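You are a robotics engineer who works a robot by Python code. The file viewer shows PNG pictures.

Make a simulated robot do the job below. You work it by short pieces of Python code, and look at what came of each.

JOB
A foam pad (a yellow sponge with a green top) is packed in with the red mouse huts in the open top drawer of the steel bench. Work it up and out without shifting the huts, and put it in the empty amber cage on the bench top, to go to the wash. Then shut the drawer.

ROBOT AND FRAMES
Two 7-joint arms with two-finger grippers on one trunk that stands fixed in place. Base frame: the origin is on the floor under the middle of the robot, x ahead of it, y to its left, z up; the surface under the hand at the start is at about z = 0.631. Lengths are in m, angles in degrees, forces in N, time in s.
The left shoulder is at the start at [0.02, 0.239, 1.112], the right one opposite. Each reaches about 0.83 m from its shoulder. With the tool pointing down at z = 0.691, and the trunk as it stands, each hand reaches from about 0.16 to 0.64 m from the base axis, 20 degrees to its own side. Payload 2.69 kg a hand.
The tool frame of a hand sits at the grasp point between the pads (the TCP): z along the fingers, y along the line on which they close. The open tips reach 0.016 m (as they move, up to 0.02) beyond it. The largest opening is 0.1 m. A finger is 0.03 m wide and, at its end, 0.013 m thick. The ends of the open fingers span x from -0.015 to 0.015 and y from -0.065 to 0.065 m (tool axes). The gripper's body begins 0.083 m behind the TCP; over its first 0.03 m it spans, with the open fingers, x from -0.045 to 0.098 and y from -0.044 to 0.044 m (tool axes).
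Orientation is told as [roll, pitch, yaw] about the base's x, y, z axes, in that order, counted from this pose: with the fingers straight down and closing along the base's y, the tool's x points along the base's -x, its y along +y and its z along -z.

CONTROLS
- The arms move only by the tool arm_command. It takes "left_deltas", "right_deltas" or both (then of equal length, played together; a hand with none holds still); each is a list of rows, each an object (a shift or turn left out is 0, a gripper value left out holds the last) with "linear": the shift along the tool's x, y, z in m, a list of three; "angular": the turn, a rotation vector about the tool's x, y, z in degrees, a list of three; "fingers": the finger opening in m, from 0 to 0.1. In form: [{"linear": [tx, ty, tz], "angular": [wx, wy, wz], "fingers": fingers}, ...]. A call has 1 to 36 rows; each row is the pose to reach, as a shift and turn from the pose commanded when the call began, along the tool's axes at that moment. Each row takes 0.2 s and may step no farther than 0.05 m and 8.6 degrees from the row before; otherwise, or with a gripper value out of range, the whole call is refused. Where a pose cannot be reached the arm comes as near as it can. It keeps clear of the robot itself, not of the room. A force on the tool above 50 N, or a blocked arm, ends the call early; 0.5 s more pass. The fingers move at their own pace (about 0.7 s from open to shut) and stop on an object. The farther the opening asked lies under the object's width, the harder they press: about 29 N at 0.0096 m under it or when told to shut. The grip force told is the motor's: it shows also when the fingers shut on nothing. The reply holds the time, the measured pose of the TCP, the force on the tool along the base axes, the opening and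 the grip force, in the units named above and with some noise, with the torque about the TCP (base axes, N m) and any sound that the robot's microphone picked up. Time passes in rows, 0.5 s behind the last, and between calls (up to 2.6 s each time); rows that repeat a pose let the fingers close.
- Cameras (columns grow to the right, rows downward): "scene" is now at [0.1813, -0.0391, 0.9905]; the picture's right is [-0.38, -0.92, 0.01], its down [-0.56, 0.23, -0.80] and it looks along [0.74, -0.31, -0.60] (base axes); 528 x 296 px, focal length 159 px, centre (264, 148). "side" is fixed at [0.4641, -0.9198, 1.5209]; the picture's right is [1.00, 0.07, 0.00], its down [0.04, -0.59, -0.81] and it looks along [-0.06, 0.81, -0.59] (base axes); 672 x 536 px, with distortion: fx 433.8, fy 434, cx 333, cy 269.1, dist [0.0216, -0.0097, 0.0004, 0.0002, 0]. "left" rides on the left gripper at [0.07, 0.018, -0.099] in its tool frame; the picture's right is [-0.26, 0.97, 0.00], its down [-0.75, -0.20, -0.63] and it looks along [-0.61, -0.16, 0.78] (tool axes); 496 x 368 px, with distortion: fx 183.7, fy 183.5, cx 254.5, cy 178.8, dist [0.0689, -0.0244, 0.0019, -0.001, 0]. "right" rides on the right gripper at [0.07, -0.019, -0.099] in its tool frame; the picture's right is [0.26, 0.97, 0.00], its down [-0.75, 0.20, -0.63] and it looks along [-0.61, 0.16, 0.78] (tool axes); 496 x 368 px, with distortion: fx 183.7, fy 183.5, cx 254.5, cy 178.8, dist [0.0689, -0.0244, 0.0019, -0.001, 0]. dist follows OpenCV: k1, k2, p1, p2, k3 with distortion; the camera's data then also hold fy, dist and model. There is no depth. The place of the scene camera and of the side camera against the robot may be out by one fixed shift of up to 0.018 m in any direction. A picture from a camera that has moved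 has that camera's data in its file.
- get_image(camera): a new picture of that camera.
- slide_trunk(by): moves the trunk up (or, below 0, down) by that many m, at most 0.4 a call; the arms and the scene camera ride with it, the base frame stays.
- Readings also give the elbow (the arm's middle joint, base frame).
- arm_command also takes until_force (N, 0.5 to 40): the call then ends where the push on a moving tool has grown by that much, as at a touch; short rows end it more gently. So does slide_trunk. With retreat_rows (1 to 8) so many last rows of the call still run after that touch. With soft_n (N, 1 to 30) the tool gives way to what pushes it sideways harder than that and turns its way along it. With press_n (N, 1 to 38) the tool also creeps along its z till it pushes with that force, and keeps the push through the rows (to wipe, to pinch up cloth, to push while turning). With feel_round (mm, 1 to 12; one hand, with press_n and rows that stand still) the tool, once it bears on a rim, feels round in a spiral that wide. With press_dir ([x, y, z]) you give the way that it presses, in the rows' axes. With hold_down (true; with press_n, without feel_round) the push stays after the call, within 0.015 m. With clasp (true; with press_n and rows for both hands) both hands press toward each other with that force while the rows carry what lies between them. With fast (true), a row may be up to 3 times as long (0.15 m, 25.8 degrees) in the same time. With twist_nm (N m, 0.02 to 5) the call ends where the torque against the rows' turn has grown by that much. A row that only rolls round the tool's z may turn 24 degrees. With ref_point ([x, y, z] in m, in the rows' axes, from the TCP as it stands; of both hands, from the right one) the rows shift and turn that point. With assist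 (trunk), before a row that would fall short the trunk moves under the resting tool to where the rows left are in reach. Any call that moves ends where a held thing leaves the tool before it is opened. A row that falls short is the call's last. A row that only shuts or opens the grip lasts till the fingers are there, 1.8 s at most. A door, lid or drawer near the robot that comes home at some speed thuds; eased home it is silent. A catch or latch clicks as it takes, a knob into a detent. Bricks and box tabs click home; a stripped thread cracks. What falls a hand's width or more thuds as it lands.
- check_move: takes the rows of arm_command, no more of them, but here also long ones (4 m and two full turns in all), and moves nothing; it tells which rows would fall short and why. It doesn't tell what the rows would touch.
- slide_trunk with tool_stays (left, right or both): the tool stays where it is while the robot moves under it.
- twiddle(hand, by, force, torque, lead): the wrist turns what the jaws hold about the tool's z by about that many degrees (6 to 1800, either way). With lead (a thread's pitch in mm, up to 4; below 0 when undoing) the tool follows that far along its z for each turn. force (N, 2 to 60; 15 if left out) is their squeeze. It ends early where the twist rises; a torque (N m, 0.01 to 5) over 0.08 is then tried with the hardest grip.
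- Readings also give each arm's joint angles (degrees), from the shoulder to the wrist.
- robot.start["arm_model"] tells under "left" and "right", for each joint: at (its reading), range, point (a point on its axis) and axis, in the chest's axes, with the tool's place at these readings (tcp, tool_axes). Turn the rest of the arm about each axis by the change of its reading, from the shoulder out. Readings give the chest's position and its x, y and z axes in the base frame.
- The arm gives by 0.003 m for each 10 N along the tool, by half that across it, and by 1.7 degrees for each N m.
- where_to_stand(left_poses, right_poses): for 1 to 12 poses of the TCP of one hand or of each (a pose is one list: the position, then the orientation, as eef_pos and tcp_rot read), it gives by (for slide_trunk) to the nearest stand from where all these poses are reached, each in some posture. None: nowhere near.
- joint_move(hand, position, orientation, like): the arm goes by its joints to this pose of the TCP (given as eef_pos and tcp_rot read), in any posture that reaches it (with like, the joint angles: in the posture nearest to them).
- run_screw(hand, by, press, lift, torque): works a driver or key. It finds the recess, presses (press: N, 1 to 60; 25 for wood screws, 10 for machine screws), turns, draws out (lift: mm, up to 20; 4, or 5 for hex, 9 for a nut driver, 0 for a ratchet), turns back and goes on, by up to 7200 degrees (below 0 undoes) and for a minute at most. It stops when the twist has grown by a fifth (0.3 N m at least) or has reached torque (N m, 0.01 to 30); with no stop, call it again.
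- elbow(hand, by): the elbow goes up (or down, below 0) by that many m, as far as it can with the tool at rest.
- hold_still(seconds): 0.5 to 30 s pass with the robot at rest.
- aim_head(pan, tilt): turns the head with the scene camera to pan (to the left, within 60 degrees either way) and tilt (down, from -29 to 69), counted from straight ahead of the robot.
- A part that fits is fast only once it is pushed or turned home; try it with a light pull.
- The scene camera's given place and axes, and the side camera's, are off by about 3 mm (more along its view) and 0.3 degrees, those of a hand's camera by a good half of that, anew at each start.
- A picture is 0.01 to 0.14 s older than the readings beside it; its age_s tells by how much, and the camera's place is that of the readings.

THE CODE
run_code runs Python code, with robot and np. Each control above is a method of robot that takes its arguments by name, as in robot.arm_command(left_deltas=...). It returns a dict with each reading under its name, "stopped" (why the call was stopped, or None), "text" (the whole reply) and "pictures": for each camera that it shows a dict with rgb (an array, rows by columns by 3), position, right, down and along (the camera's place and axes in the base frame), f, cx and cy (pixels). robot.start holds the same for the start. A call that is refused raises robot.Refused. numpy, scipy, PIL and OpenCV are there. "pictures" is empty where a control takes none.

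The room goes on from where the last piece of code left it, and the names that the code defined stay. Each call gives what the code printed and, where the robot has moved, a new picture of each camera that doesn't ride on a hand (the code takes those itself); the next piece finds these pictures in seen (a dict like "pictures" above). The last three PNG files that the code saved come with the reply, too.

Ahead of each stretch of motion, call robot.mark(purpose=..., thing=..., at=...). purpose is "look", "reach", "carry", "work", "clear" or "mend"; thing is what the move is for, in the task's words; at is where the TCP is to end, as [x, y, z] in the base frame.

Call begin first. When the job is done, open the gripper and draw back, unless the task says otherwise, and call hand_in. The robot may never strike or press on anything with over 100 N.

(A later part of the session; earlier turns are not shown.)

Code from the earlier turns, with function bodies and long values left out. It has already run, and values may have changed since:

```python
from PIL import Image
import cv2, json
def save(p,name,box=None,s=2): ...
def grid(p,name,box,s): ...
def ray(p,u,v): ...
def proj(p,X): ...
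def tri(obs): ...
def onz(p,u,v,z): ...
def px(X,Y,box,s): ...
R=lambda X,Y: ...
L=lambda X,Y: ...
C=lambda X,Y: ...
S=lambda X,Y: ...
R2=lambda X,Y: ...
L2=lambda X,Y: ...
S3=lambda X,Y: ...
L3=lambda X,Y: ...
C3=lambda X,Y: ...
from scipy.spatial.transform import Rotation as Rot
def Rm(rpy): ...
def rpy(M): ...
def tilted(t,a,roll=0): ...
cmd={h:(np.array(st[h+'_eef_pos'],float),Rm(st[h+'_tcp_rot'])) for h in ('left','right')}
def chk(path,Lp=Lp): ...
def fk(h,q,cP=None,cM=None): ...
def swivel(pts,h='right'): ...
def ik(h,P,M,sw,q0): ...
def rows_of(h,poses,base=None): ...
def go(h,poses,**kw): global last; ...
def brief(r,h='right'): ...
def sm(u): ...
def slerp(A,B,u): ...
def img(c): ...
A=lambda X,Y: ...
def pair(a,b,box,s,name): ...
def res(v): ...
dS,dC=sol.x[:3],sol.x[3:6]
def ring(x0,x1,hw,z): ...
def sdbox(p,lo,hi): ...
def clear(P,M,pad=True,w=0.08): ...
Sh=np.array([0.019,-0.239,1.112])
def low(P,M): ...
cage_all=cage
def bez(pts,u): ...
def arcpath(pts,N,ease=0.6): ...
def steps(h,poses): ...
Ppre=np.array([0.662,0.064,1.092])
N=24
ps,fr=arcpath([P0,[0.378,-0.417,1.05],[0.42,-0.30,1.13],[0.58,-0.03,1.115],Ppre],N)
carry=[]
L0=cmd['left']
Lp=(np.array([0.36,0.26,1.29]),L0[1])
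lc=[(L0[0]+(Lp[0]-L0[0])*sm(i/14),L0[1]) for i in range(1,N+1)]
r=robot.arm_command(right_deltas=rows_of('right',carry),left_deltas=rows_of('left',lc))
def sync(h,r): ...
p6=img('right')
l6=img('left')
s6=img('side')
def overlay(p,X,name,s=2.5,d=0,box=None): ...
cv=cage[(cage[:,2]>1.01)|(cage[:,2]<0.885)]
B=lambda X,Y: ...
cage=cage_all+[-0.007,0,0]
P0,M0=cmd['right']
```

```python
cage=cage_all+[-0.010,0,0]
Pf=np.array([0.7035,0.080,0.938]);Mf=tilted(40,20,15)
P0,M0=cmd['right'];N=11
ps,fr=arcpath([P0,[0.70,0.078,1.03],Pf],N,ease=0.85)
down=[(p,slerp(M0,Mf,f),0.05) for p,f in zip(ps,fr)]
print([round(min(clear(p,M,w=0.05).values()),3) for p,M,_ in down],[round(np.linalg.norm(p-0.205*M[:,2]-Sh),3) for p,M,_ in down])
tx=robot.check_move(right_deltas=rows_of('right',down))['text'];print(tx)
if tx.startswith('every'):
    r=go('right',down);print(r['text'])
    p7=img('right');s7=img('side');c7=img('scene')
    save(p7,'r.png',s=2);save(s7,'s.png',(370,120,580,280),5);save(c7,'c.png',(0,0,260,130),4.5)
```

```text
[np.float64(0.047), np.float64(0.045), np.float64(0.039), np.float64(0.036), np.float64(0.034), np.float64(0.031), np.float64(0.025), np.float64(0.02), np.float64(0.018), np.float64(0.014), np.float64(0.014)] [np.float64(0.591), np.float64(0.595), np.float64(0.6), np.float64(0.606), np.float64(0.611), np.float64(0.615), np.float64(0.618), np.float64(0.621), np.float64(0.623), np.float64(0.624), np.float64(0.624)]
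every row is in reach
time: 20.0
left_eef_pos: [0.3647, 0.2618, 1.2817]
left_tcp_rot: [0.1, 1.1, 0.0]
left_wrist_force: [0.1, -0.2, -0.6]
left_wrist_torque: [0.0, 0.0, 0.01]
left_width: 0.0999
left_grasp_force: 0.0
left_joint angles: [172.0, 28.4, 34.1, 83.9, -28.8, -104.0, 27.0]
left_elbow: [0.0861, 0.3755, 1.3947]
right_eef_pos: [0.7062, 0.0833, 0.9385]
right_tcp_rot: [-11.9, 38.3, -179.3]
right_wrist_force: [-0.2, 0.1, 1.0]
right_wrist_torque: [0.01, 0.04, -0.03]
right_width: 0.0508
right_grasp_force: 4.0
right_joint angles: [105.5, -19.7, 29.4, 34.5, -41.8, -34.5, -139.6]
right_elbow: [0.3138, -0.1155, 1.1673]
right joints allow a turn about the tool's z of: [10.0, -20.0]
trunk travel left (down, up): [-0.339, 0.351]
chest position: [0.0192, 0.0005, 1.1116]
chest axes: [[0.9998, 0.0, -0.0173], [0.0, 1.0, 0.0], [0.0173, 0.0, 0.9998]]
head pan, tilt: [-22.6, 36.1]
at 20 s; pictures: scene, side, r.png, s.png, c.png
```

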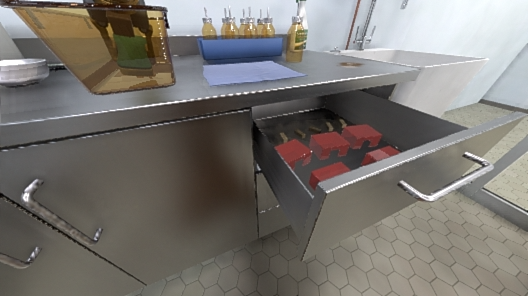

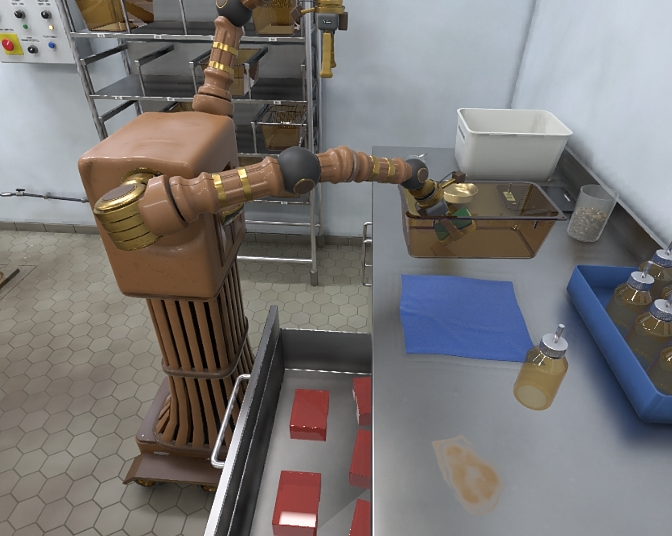

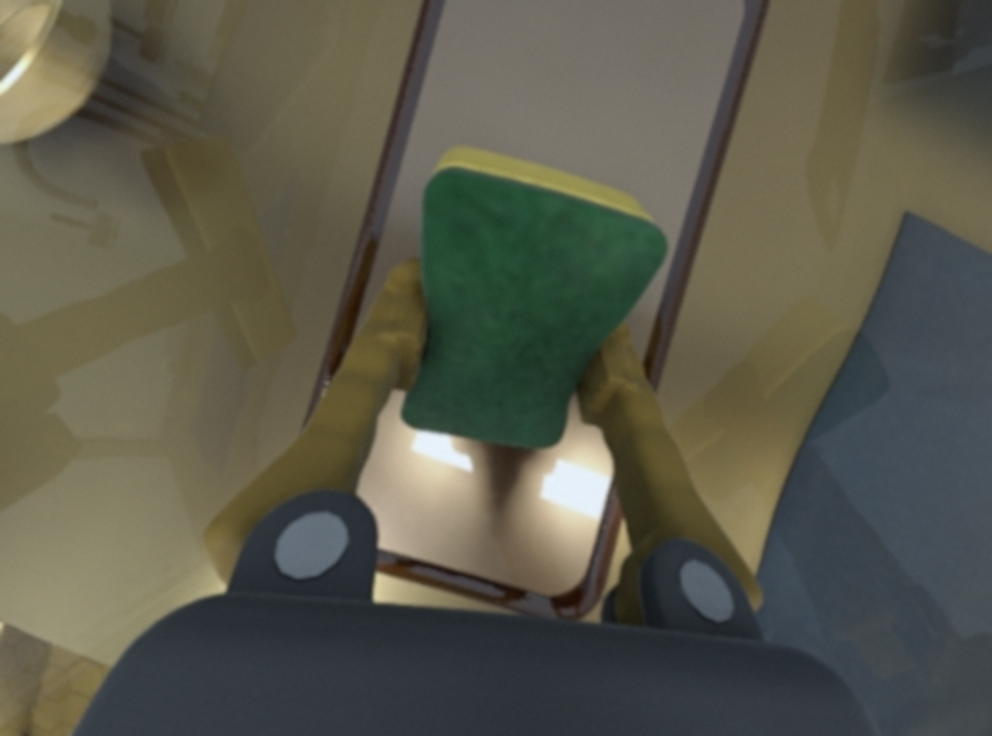

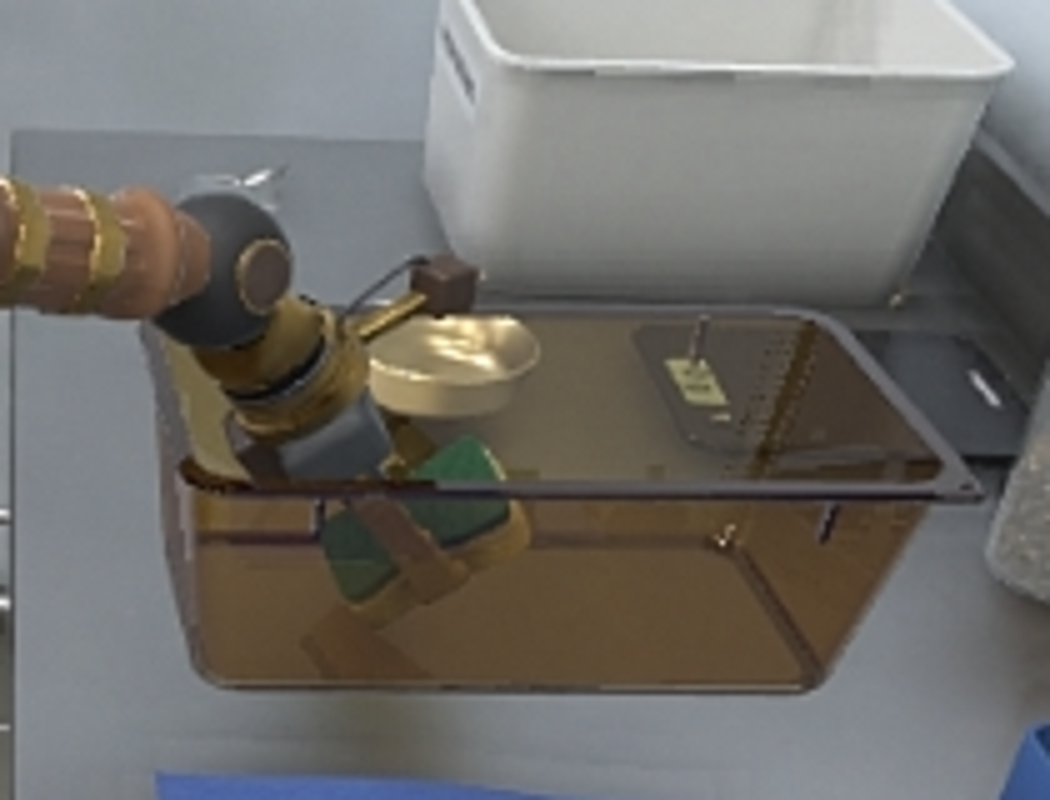

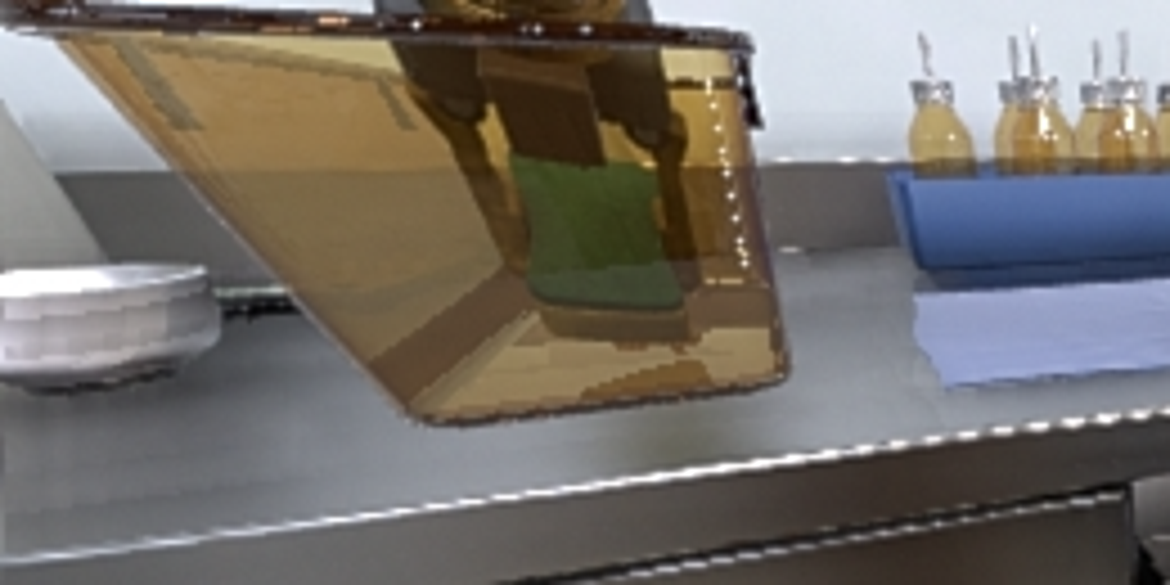

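```python
robot.mark(purpose='clear',thing='foam pad',at=[0.62,0.03,1.08])
sync('right',r);P0,M0=cmd['right']
r=go('right',[(P0,M0,0.064),(P0,M0,0.076)]);brief(r);print([l for l in r['text'].split('\n') if 'sound' in l or 'heard' in l])
p8=img('right');s8=img('side');c8=img('scene')
save(p8,'r.png',s=2);save(s8,'s.png',(370,120,580,280),5)
grid(c8,'c.png',(200,70,440,260),5)
```

```text
t 20.9 stopped None pos [0.7044, 0.0826, 0.938] rot [-11.7, 38.2, -178.7] F [-0.3, 0.4, 0.3] T [-0.04, 0.01, -0.01] w 0.0764 g 0.2
[]
at 21 s; pictures: scene, side, r.png, s.png, c.png
```

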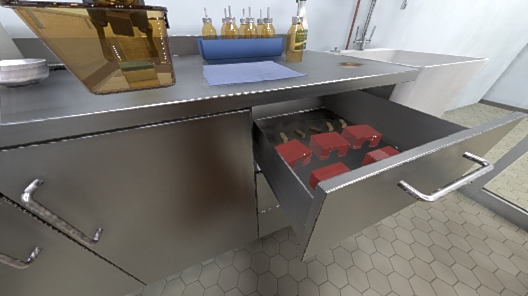

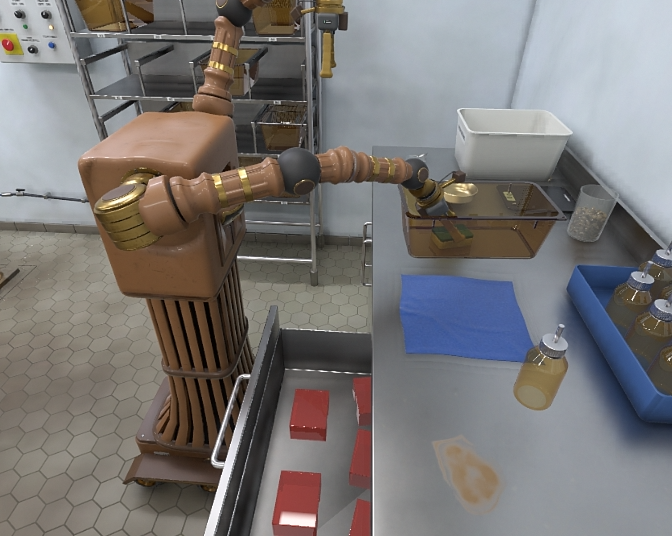

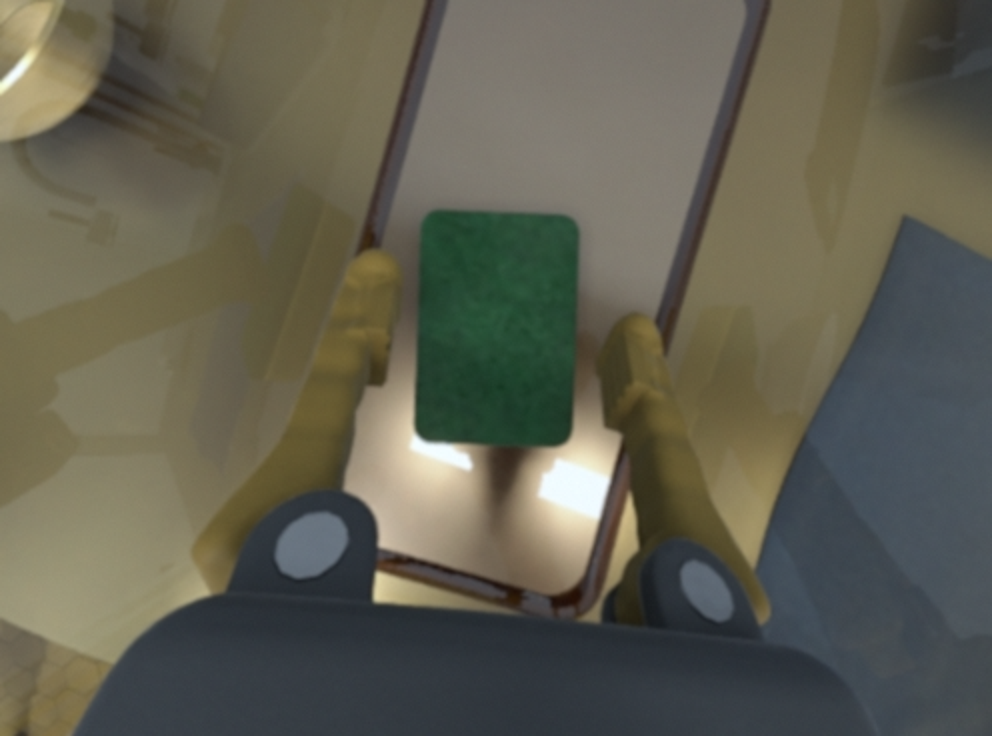

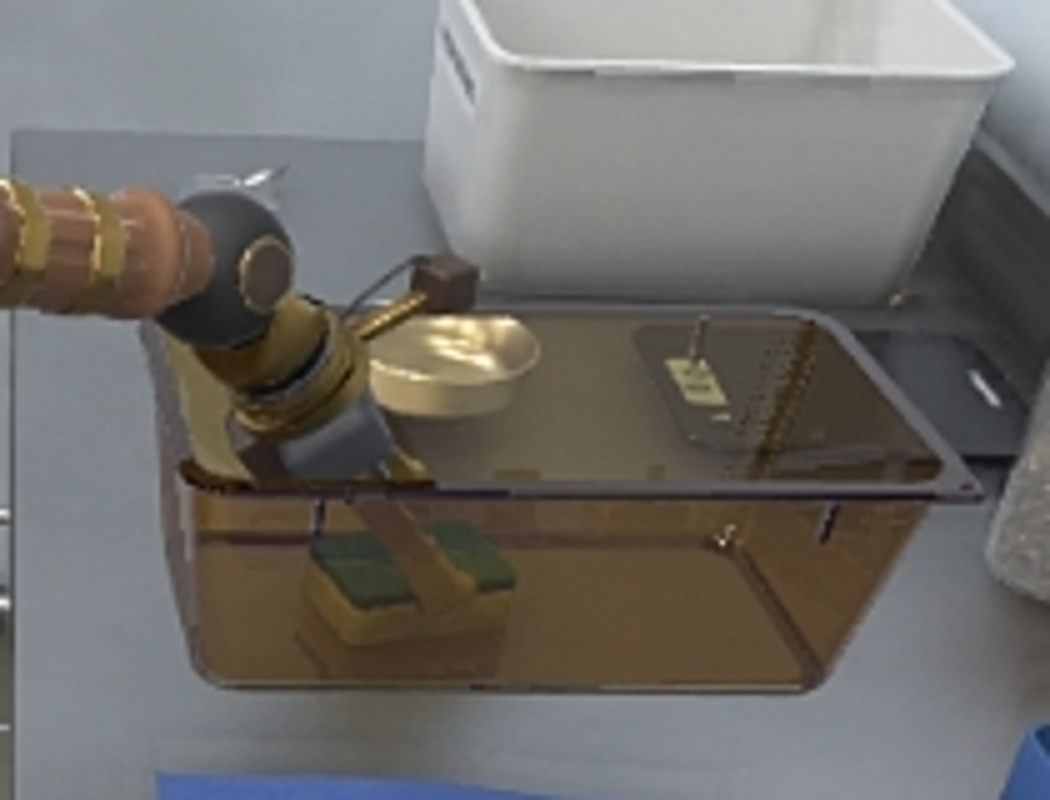

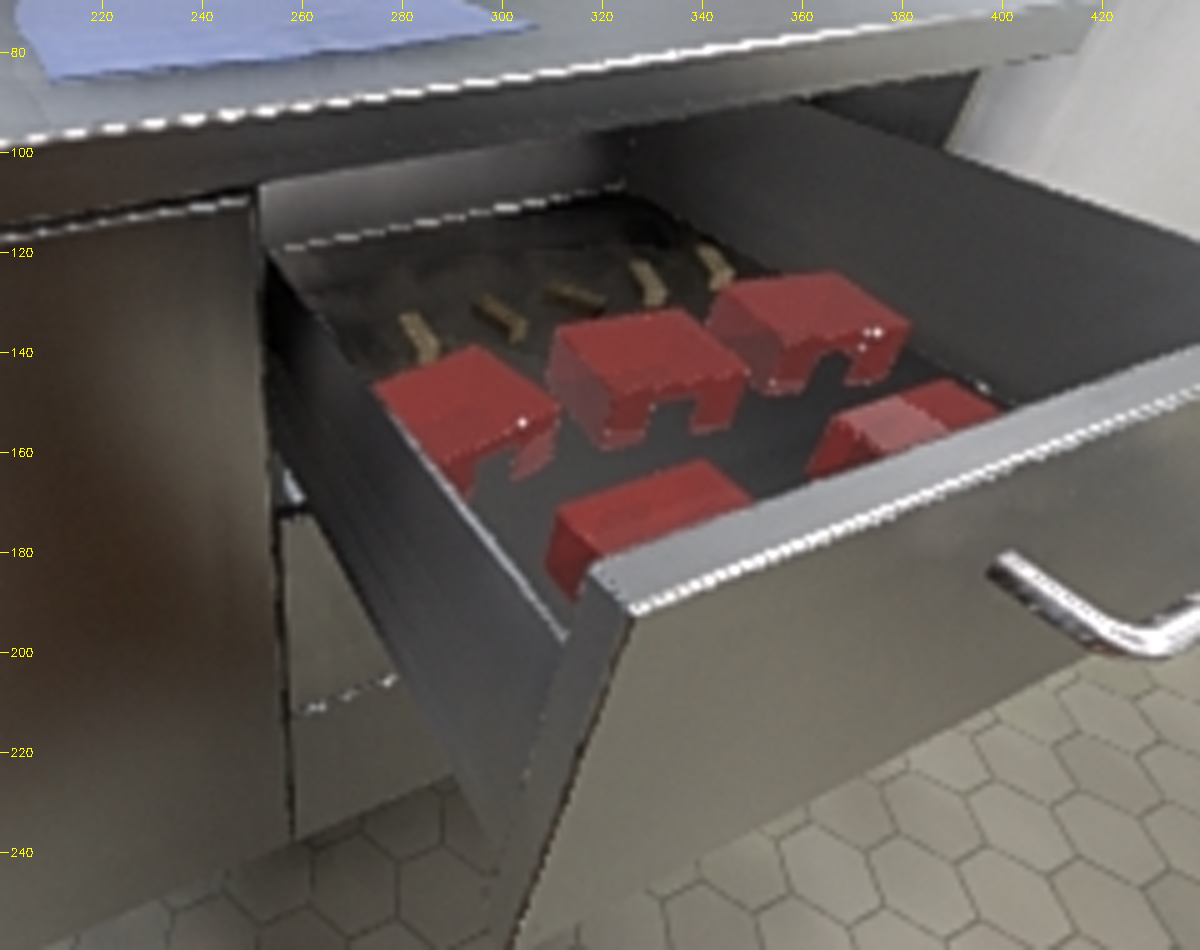

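```python
cc=dict(c8);cc['position']=c8['position']+dC
D=lambda X,Y:(cc,*px(X,Y,(200,70),5))
for z in (0.83,0.835):
    print('door top corner',onz(*D(248,205),z),onz(*D(0,238),z),'drawer corner',onz(*D(632,613),z),onz(*D(1195,393),z))
print('bench edge',onz(*D(250,116),0.879),onz(*D(900,39),0.879))
def pushM(t): return Rot.from_euler('y',-t,degrees=True).as_matrix()@Rm([0,0,90])
cmd['right']=(np.array([0.7048,0.0828,0.9382]),Rm([-11.8,38.2,-178.9]))
P0,M0=cmd['right']
Pa=np.array([0.178,-0.42,0.772]);Ma=pushM(15)
from scipy.interpolate import PchipInterpolator,CubicSpline
way=np.array([P0,[0.692,0.076,1.0],[0.655,0.052,1.065],[0.58,-0.01,1.085],[0.45,-0.17,1.045],[0.30,-0.34,0.955],[0.205,-0.41,0.875],Pa])
sl=np.r_[0,np.cumsum(np.linalg.norm(np.diff(way,axis=0),axis=1))];sp=CubicSpline(sl/sl[-1],way,bc_type='natural')
N=28;back=[]
for i in range(1,N+1):
    f=0.7*sm(i/N)+0.3*i/N;u=sm((f-0.16)/0.72)
    back.append((sp(f),slerp(M0,Ma,u),0.076 if f<0.4 else 0.0))
print(steps('right',back))
for p,M,w in back: print(p,rpy(M).round(0),w,round(min(clear(p,M,pad=False,w=0.076).values()),3))
print(robot.check_move(right_deltas=rows_of('right',back+[([x,-0.42,0.772],pushM(15+8*(x-.178)/.28)) for x in (0.25,0.32,0.39,0.46)]))['text'])
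```

```text
door top corner [ 0.5188 -0.1377  0.83  ] [ 0.5255 -0.0275  0.83  ] drawer corner [ 0.2636 -0.1486  0.83  ] [ 0.264  -0.3774  0.83  ]
door top corner [ 0.5079 -0.1343  0.835 ] [ 0.5144 -0.0277  0.835 ] drawer corner [ 0.261  -0.1449  0.835 ] [ 0.2613 -0.3663  0.835 ]
bench edge [ 0.495  -0.1332  0.879 ] [ 0.4894 -0.5053  0.879 ]
(np.float64(0.044847574172815444), np.float64(9.63197203204516))
[0.7028 0.0818 0.9505] [ -12.   38. -179.] 0.076 0.013
[0.6999 0.0803 0.9674] [ -12.   38. -179.] 0.076 0.013
[0.6952 0.0778 0.9884] [ -12.   38. -179.] 0.076 0.016
[0.6875 0.0734 1.0131] [ -12.   38. -179.] 0.076 0.018
[0.6752 0.0658 1.0395] [ -12.   38. -179.] 0.076 0.017
[0.657  0.0535 1.0631] [ -12.   38. -179.] 0.076 0.02
[0.6324 0.035  1.0784] [ -12.   38. -179.] 0.076 0.034
[0.6028 0.0107 1.0847] [-13.  38. 179.] 0.076 0.042
[ 0.5719 -0.0179  1.0846] [-14.  36. 175.] 0.076 0.046
[ 0.5426 -0.0491  1.0808] [-16.  35. 169.] 0.076 0.055
[ 0.515  -0.0822  1.0739] [-18.  32. 162.] 0.076 0.069
[ 0.4889 -0.1165  1.0642] [-20.  29. 154.] 0.0 0.084
[ 0.4635 -0.1514  1.0522] [-21.  25. 145.] 0.0 0.114
[ 0.4383 -0.1858  1.0385] [-22.  21. 136.] 0.0 0.149
[ 0.4128 -0.2194  1.0236] [-22.  17. 127.] 0.0 0.189
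[ 0.3865 -0.2517  1.0076] [-21.  13. 119.] 0.0 0.231
[ 0.3594 -0.2824  0.9909] [-20.   9. 112.] 0.0 0.274
[ 0.3312 -0.3114  0.9736] [-19.   6. 105.] 0.0 0.319
[ 0.3019 -0.3383  0.9561] [-18.   4.  99.] 0.0 0.363
[ 0.2722 -0.3629  0.9384] [-17.   2.  95.] 0.0 0.405
[ 0.2446 -0.3837  0.9194] [-16.   1.  92.] 0.0 0.443
[ 0.2216 -0.3996  0.8981] [-15.   0.  90.] 0.0 0.474
[ 0.2047 -0.4102  0.8745] [-15.  -0.  90.] 0.0 0.496
[ 0.1939 -0.4158  0.8494] [-15.  -0.  90.] 0.0 0.51
[ 0.1872 -0.4184  0.8249] [-15.  -0.  90.] 0.0 0.521
[ 0.1829 -0.4195  0.8031] [-15.  -0.  90.] 0.0 0.528
[ 0.18   -0.4198  0.7852] [-15.  -0.  90.] 0.0 0.534
[ 0.178 -0.42   0.772] [-15.  -0.  90.] 0.0 0.538
right hand would fall short: row 19, 20, 21, 22, 23, 24, 25, 26, 27, 28, 29 (row 19: joint 1, 4 at its end (1 is at the shoulder); short by 0.034 m and 5.0 degrees; another posture of the arm reaches the last pose; with assist the robot looks for a place from which the rows are in reach)
at 21 s; pictures: scene, side
```

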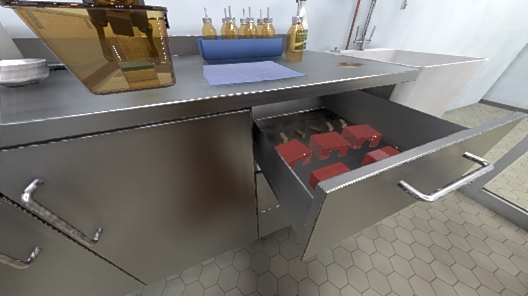

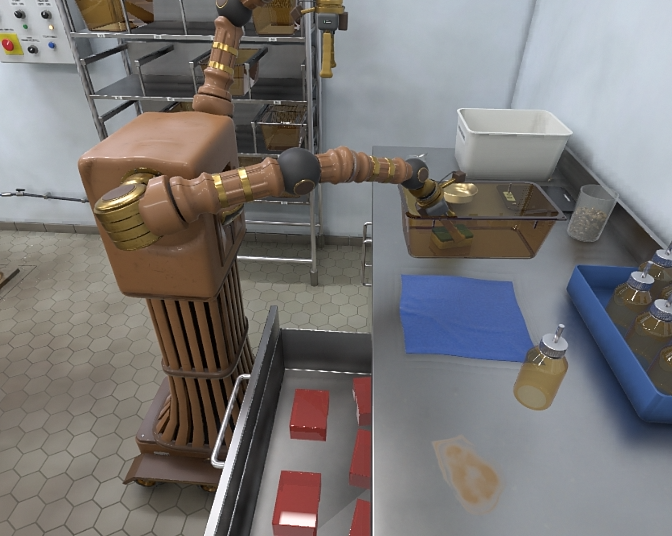

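```python
def mkback(yh,t0,N=29):
    Pa=np.array([0.183,yh,0.774]);Ma=pushM(t0)
    way=np.array([P0,[0.692,0.076,1.0],[0.655,0.052,1.065],[0.585,-0.015,1.085],[0.475,-0.19,1.03],[0.345,-0.37,0.945],[0.222,yh+0.004,0.872],Pa])
    sl=np.r_[0,np.cumsum(np.linalg.norm(np.diff(way,axis=0),axis=1))];sp=CubicSpline(sl/sl[-1],way,bc_type='natural')
    back=[]
    for i in range(1,N+1):
        f=0.7*sm(i/N)+0.3*i/N;v=np.clip((i-6)/17,0,1);u=0.4*sm(v)+0.6*v
        back.append((sp(f),slerp(M0,Ma,u),0.076 if f<0.4 else 0.0))
    return back
for yh,t0 in [(-0.43,0),(-0.45,0),(-0.47,0)]:
    back=mkback(yh,t0)
    print(yh,t0,steps('right',back),robot.check_move(right_deltas=rows_of('right',back+[([x,yh,0.774],pushM(t0+(22-t0)*(x-.183)/.28)) for x in (0.25,0.32,0.39,0.46)]))['text'])
back=mkback(-0.45,0)
for p,M,w in back: print(p,rpy(M).round(0),w,round(min(clear(p,M,pad=False,w=0.076).values()),3))
```

```text
-0.43 0 (np.float64(0.04484634042626608), np.float64(7.1447642136425005)) every row is in reach
-0.45 0 (np.float64(0.044548769614513886), np.float64(7.1447642136425005)) every row is in reach
-0.47 0 (np.float64(0.044707239639068065), np.float64(7.1447642136425005)) every row is in reach
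[0.7029 0.0818 0.9502] [ -12.   38. -179.] 0.076 0.013
[0.7001 0.0803 0.9665] [ -12.   38. -179.] 0.076 0.013
[0.6957 0.078  0.9869] [ -12.   38. -179.] 0.076 0.016
[0.6884 0.074  1.0106] [ -12.   38. -179.] 0.076 0.018
[0.6767 0.0672 1.0364] [ -12.   38. -179.] 0.076 0.018
[0.6599 0.0557 1.0601] [ -12.   38. -179.] 0.076 0.018
[0.6376 0.0376 1.0767] [-13.  37. 177.] 0.076 0.032
[0.611  0.0128 1.0844] [-14.  35. 172.] 0.076 0.04
[ 0.5833 -0.0169  1.0849] [-15.  32. 167.] 0.076 0.046
[ 0.5576 -0.0493  1.0804] [-15.  30. 161.] 0.076 0.049
[ 0.5343 -0.0835  1.0717] [-16.  27. 155.] 0.076 0.053
[ 0.5131 -0.1191  1.0596] [-16.  24. 149.] 0.076 0.064
[ 0.4931 -0.1556  1.045 ] [-15.  21. 143.] 0.0 0.094
[ 0.4738 -0.1924  1.029 ] [-15.  18. 137.] 0.0 0.133
[ 0.454  -0.2288  1.0125] [-14.  15. 131.] 0.0 0.175
[ 0.4332 -0.2642  0.9961] [-12.  12. 125.] 0.0 0.219
[ 0.4104 -0.2981  0.9801] [-11.  10. 119.] 0.0 0.262
[ 0.3852 -0.3299  0.9648] [ -9.   7. 113.] 0.0 0.304
[ 0.3571 -0.3591  0.9504] [ -7.   5. 108.] 0.0 0.346
[ 0.3261 -0.3854  0.9372] [ -5.   3. 102.] 0.0 0.384
[ 0.2942 -0.4079  0.9238] [-3.  2. 98.] 0.0 0.421
[ 0.2646 -0.4258  0.9087] [-2.  1. 94.] 0.0 0.452
[ 0.2396 -0.4387  0.8908] [ 0.  0. 90.] 0.0 0.477
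[ 0.2205 -0.4465  0.8699] [ 0.  0. 90.] 0.0 0.495
[ 0.2072 -0.4501  0.8468] [ 0.  0. 90.] 0.0 0.508
[ 0.1979 -0.4512  0.8241] [ 0.  0. 90.] 0.0 0.517
[ 0.1913 -0.451   0.8035] [ 0.  0. 90.] 0.0 0.521
[ 0.1864 -0.4505  0.7866] [ 0.  0. 90.] 0.0 0.524
[ 0.183 -0.45   0.774] [ 0.  0. 90.] 0.0 0.527
at 21 s; pictures: scene, side
```

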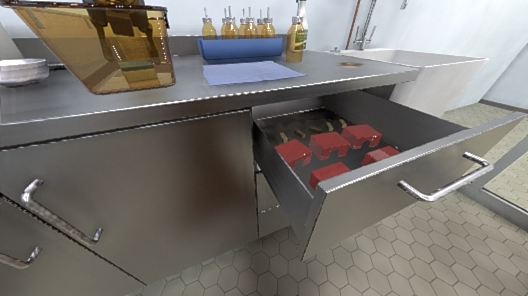

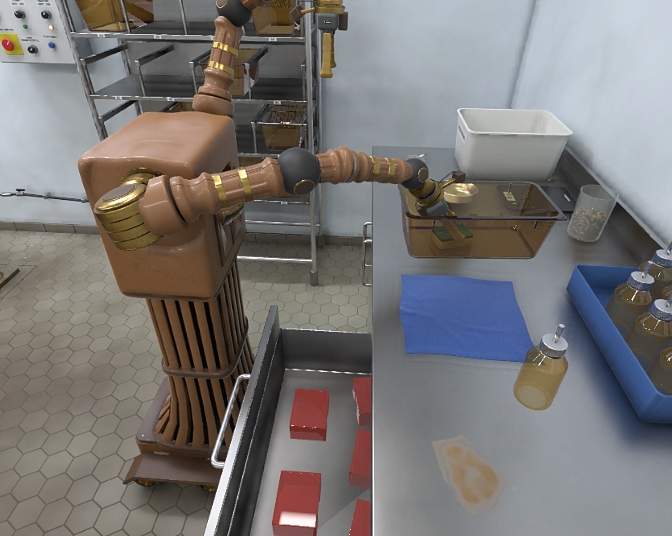

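```python
Pu=np.array([0.645,0.046,1.068])
ps,fr=arcpath([P0,[0.695,0.078,1.03],Pu],6,ease=0.6)
out=[(p,M0,0.076) for p in ps]
print([round(min(clear(p,M,pad=False,w=0.076).values()),3) for p,M,_ in out],steps('right',out))
yh=-0.445;Pa=np.array([0.177,yh,0.774]);Ma=pushM(0)
def mk2(Ps,Ms,N=24):
    way=np.array([Ps,[0.58,-0.03,1.08],[0.475,-0.19,1.035],[0.345,-0.365,0.95],[0.213,yh+0.002,0.872],Pa])
    sl=np.r_[0,np.cumsum(np.linalg.norm(np.diff(way,axis=0),axis=1))];sp=CubicSpline(sl/sl[-1],way,bc_type='natural')
    o=[]
    for i in range(1,N+1):
        f=0.7*sm(i/N)+0.3*i/N;v=np.clip((i-1)/17,0,1);u=0.4*sm(v)+0.6*v
        o.append((sp(f),slerp(Ms,Ma,u),0.076 if f<0.25 else 0.0))
    return o
b=mk2(Pu,M0);print([round(min(clear(p,M,pad=False,w=0.076).values()),3) for p,M,_ in b[:8]])
tx=robot.check_move(right_deltas=rows_of('right',out+b))['text'];print(tx)
if tx.startswith('every'):
    robot.mark(purpose='clear',thing='foam pad',at=[float(v) for v in Pu])
    r=go('right',out);brief(r)
    if not r['stopped']:
        cmd['right']=(np.array(r['right_eef_pos']),slerp(Rm(r['right_tcp_rot']),M0,0.6))
        robot.mark(purpose='reach',thing='drawer',at=[float(v) for v in Pa])
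        r=go('right',mk2(*cmd['right']));print(r['text'])
    p9=img('right');s9=img('side');c9=img('scene')
    save(p9,'r.png',s=2);save(s9,'s.png',(130,280,400,536),4)
```

```text
[np.float64(0.013), np.float64(0.015), np.float64(0.017), np.float64(0.015), np.float64(0.015), np.float64(0.023)] (np.float64(0.032208102405094724), np.float64(0.0))
[np.float64(0.026), np.float64(0.029), np.float64(0.034), np.float64(0.04), np.float64(0.046), np.float64(0.051), np.float64(0.054), np.float64(0.074)]
every row is in reach
t 22.7 stopped None pos [0.6436, 0.0436, 1.0693] rot [-12.0, 38.8, -178.9] F [-1.0, 0.2, 0.4] T [0.0, 0.01, -0.01] w 0.0764 g 0.2
time: 28.0
left_eef_pos: [0.3645, 0.2619, 1.2819]
left_tcp_rot: [0.0, 1.0, 0.0]
left_wrist_force: [-0.2, 0.5, -0.1]
left_wrist_torque: [-0.01, -0.02, -0.03]
left_width: 0.0999
left_grasp_force: 0.0
left_joint angles: [172.0, 28.4, 34.1, 84.0, -28.8, -103.9, 27.0]
left_elbow: [0.0839, 0.38, 1.3964]
right_eef_pos: [0.1776, -0.441, 0.7658]
right_tcp_rot: [-0.4, -0.3, 89.9]
right_wrist_force: [-0.3, 0.0, -0.8]
right_wrist_torque: [0.0, -0.02, 0.01]
right_width: 0.0001
right_grasp_force: 27.5
right_joint angles: [133.0, 35.1, -39.6, 137.2, -39.1, 17.1, -102.2]
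right_elbow: [0.2225, -0.4379, 1.2673]
right joints allow a turn about the tool's z of: [360.0, -150.0]
trunk travel left (down, up): [-0.339, 0.351]
chest position: [0.0189, 0.0006, 1.1119]
chest axes: [[0.9999, 0.0001, -0.0171], [-0.0001, 1.0, -0.0001], [0.0171, 0.0001, 0.9999]]
head pan, tilt: [-22.6, 36.1]
at 28 s; pictures: scene, side, r.png, s.png
```

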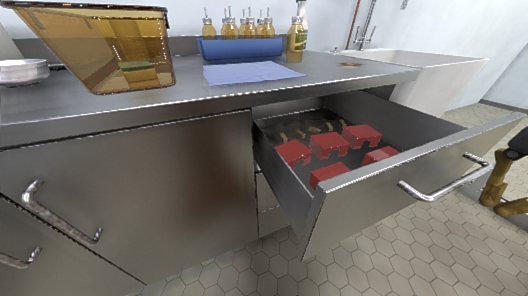

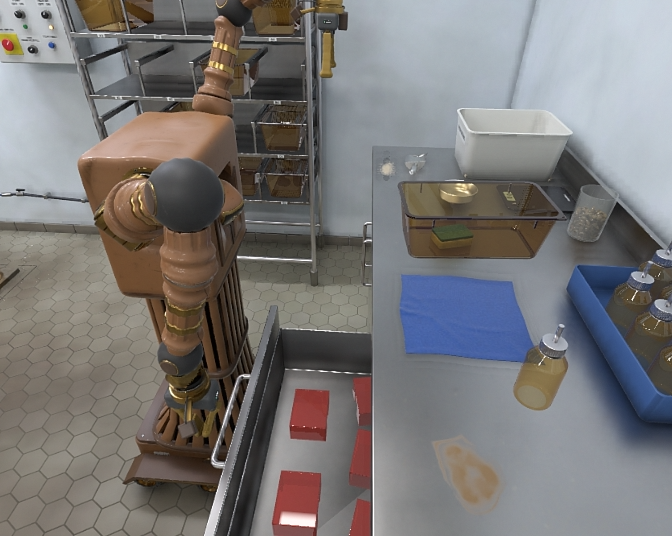

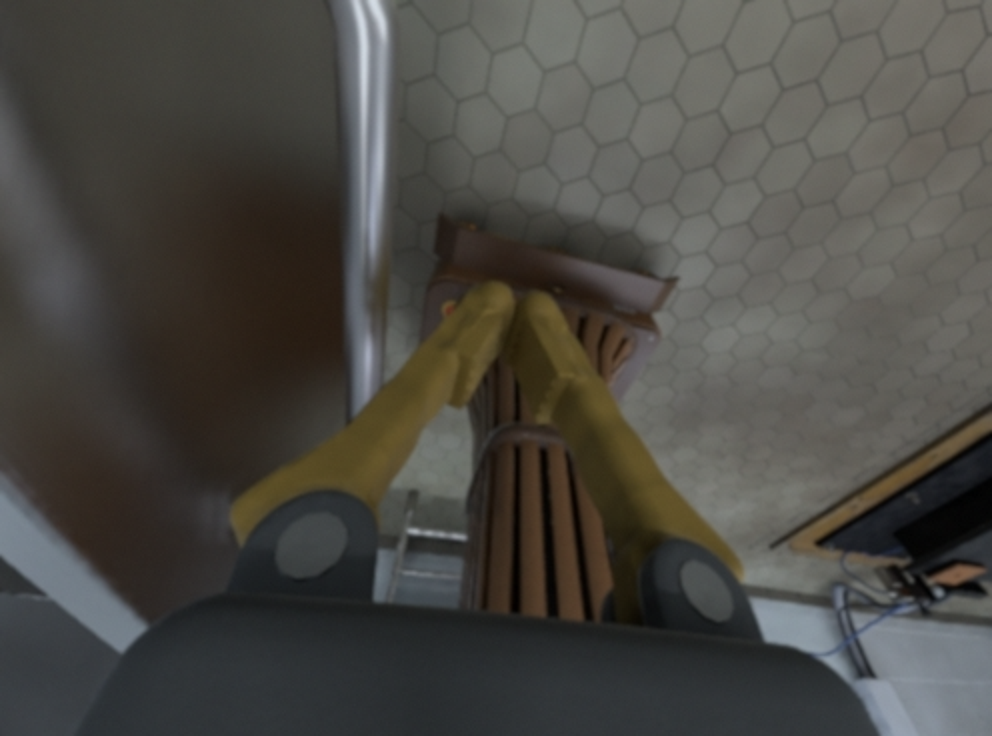

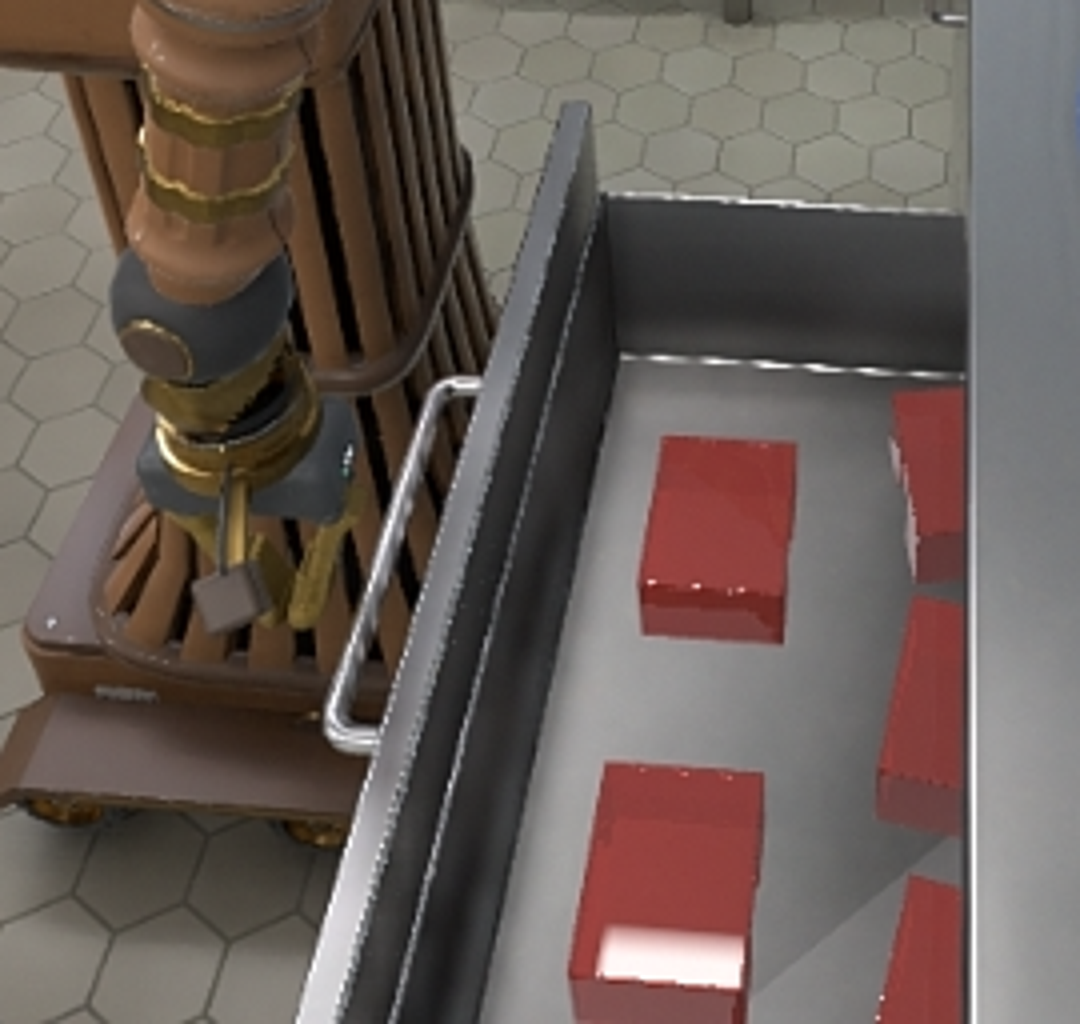

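```python
pp=[img('right') for _ in range(4)]
Ct=np.array([[0.2588,0.9659,0.0],[-0.75,0.201,-0.63],[-0.6085,0.163,0.7765]]).T
print([rpy(np.stack([p['right'],p['down'],p['along']],1)@Ct.T).round(2) for p in pp],[p['position'] for p in pp])
cmd['right']=(np.array([0.1776,-0.441,0.766]),Rm([-0.3,-0.25,89.9]))
P0,M0=cmd['right']
dx=[0.007,0.007,0.006,0.007,0.010,0.013,0.016,0.018,0.019,0.019,0.019,0.019,0.018,0.017,0.015,0.013,0.010,0.007,0.005,0.003]
xs=P0[0]+np.cumsum(dx);print(xs[-1])
push=[(np.array([x,-0.441,0.766+0.004*sm((x-P0[0])/0.1)]),pushM(22*np.clip((x-0.2)/0.2,0,1)),0.0) for x in xs]
tx=robot.check_move(right_deltas=rows_of('right',push))['text'];print(tx)
if tx.startswith('every'):
    robot.mark(purpose='work',thing='drawer',at=[0.455,-0.441,0.77])
    r=go('right',push);print(r['text'])
    p10=img('right');s10=img('side');c10=img('scene')
    save(p10,'r.png',s=2);save(s10,'s.png',(200,280,420,536),4);grid(c10,'c.png',(200,50,440,240),5)
```

```text
[array([-0.4 , -0.26, 89.9 ]), array([-0.4 , -0.26, 89.9 ]), array([-0.4 , -0.26, 89.9 ]), array([-0.4 , -0.26, 89.9 ])] [array([ 0.1932, -0.512 ,  0.8665]), array([ 0.1932, -0.512 ,  0.8665]), array([ 0.1932, -0.512 ,  0.8665]), array([ 0.1932, -0.512 ,  0.8665])]
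0.4256000000000001
every row is in reach
time: 32.5
left_eef_pos: [0.3643, 0.2614, 1.282]
left_tcp_rot: [0.0, 1.0, 0.0]
left_wrist_force: [0.4, -0.3, -0.6]
left_wrist_torque: [0.02, -0.04, 0.01]
left_width: 0.0999
left_grasp_force: 0.0
left_joint angles: [172.0, 28.4, 34.1, 84.0, -28.8, -103.9, 27.0]
left_elbow: [0.0839, 0.38, 1.3964]
right_eef_pos: [0.4228, -0.4408, 0.7686]
right_tcp_rot: [-21.6, -0.4, 89.7]
right_wrist_force: [-3.8, -2.0, -2.1]
right_wrist_torque: [0.03, 0.0, -0.03]
right_width: 0.0001
right_grasp_force: 26.9
right_joint angles: [128.4, 35.3, -14.0, 111.1, -30.7, 9.4, -96.6]
right_elbow: [0.2405, -0.4327, 1.2505]
right joints allow a turn about the tool's z of: [360.0, -160.0]
trunk travel left (down, up): [-0.339, 0.351]
chest position: [0.0188, 0.0002, 1.112]
chest axes: [[0.9999, 0.0, -0.017], [0.0, 1.0, 0.0003], [0.017, -0.0003, 0.9999]]
head pan, tilt: [-22.6, 36.1]
at 32 s; pictures: scene, side, r.png, s.png, c.png
```

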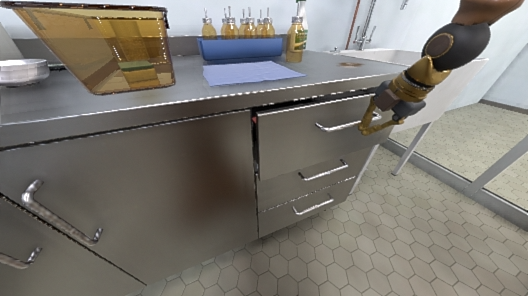

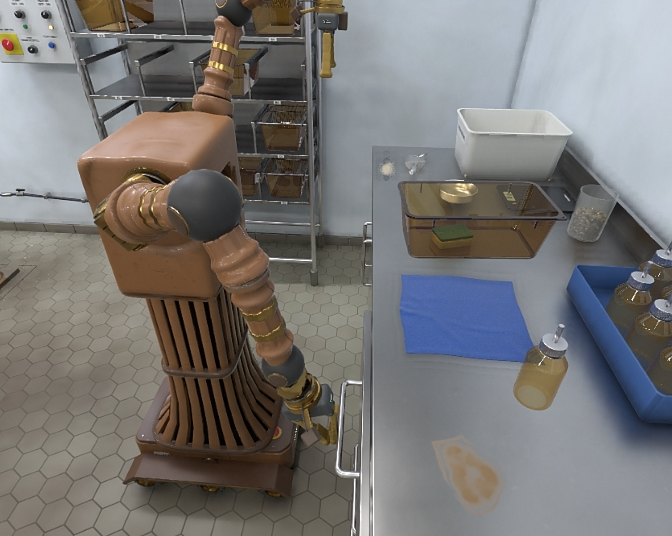

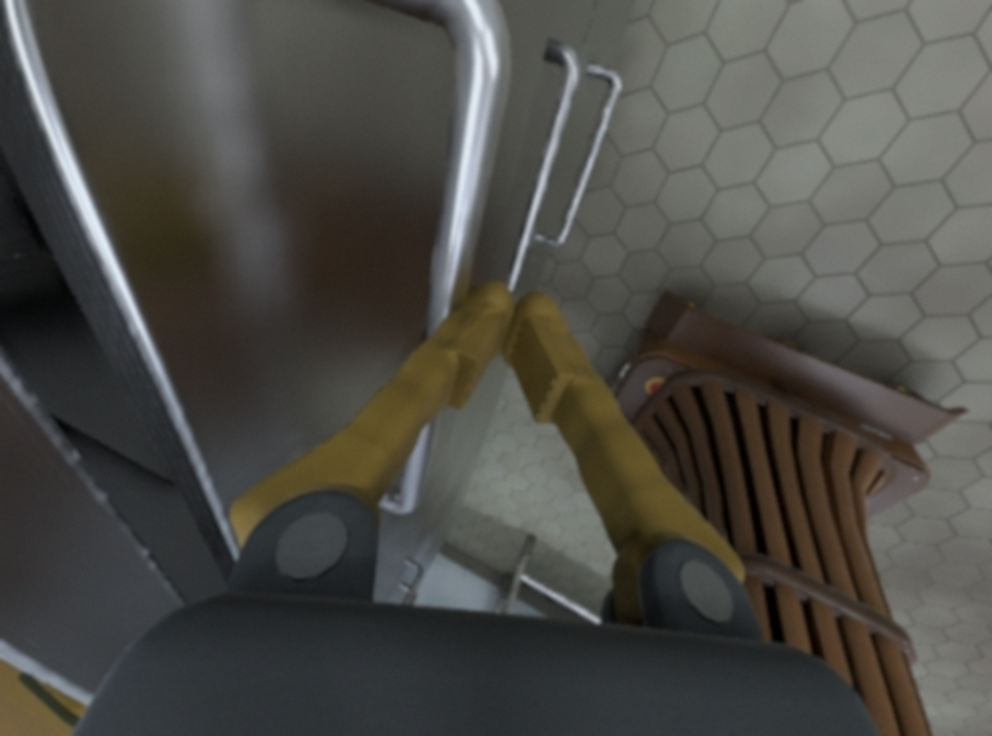

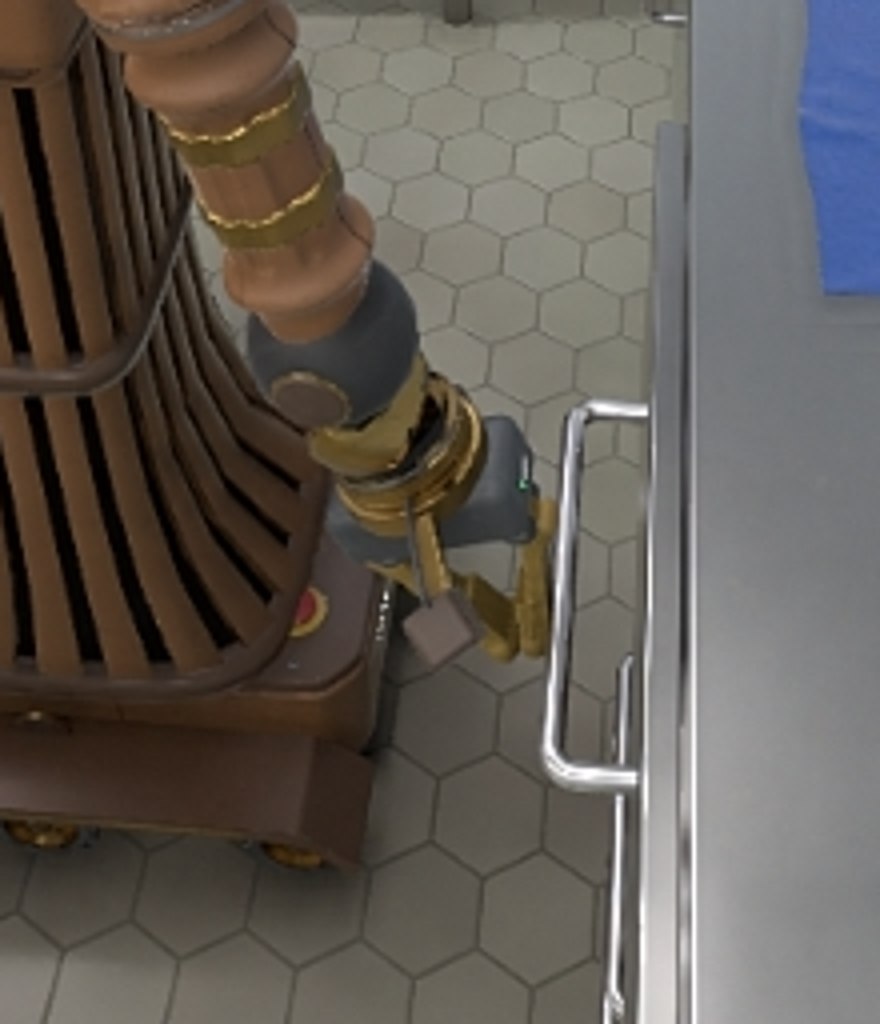

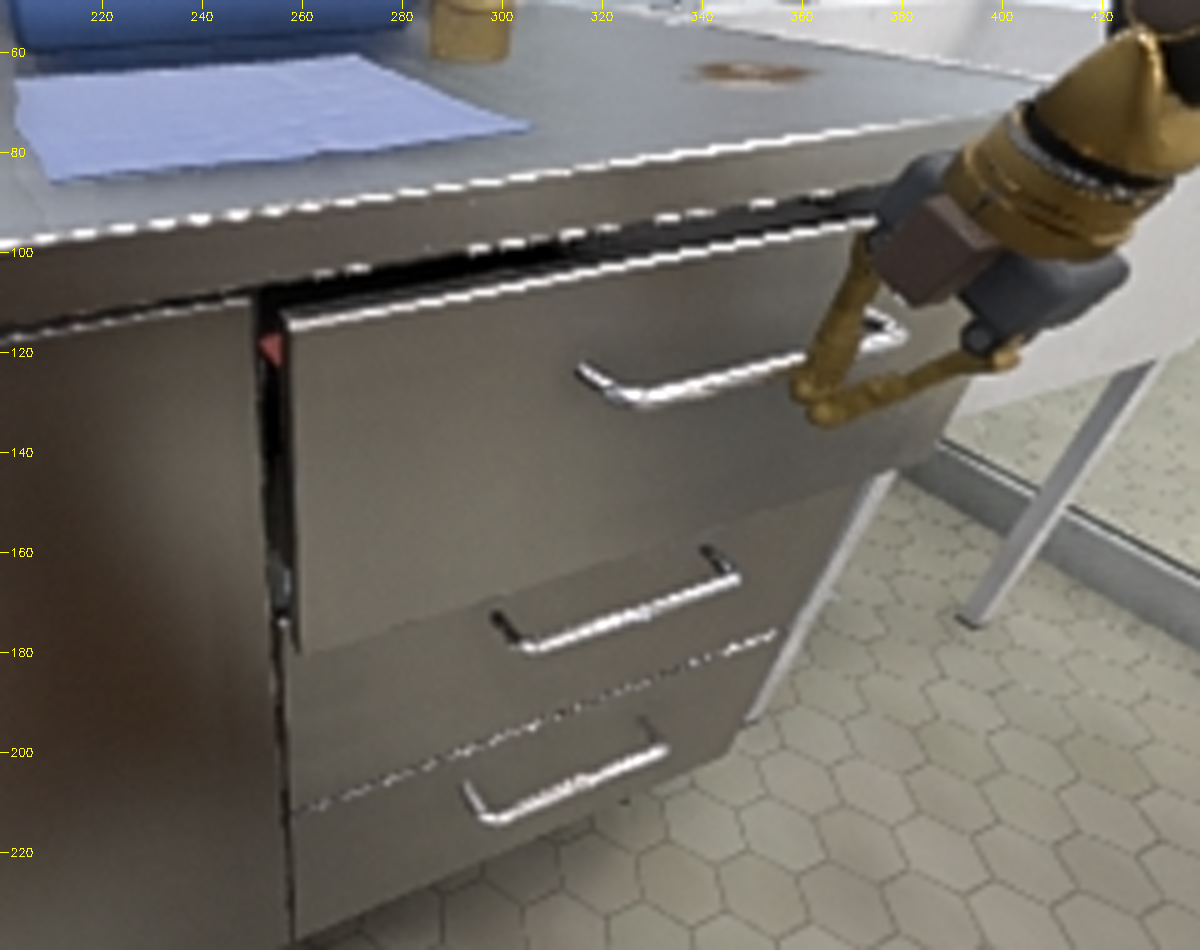

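```python
P0,M0=cmd['right']
dx=np.cumsum([0.004,0.005,0.005,0.005,0.005,0.004,0.003,0.003,0.003,0.003,0.003,0.003,0.003,0.003])
r=go('right',[(P0+[d,0,0],M0,0.0) for d in dx],until_force=12);print(r['text'])
p11=img('right');s11=img('side');c11=img('scene')
save(p11,'r.png',s=2);save(s11,'s.png',(200,280,420,536),4);grid(c11,'c.png',(200,50,440,240),5)
```

```text
time: 35.4
left_eef_pos: [0.3649, 0.262, 1.2796]
left_tcp_rot: [0.0, 1.3, -0.1]
left_wrist_force: [0.5, 0.2, -0.6]
left_wrist_torque: [-0.03, 0.03, 0.02]
left_width: 0.0999
left_grasp_force: 0.1
left_joint angles: [171.9, 28.3, 33.8, 84.3, -28.7, -103.6, 26.9]
left_elbow: [0.0866, 0.3761, 1.3967]
right_eef_pos: [0.4596, -0.4403, 0.7694]
right_tcp_rot: [-21.9, -0.2, 89.5]
right_wrist_force: [-2.2, -0.8, -0.1]
right_wrist_torque: [-0.01, -0.02, 0.03]
right_width: 0.0001
right_grasp_force: 27.7
right_joint angles: [125.5, 34.6, -9.6, 104.3, -30.5, 4.6, -94.7]
right_elbow: [0.2539, -0.4262, 1.2406]
right joints allow a turn about the tool's z of: [360.0, -170.0]
trunk travel left (down, up): [-0.339, 0.351]
chest position: [0.0186, 0.0007, 1.1109]
chest axes: [[0.9999, 0.0, -0.0167], [0.0, 1.0, 0.0001], [0.0167, -0.0001, 0.9999]]
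head pan, tilt: [-22.6, 36.1]
heard: thud
stopped in row 12 (right hand): the force on the tool changed by as much as was asked; the commanded pose now lies on the row's line, as far along as the tool got
at 35 s; pictures: scene, side, r.png, s.png, c.png
```

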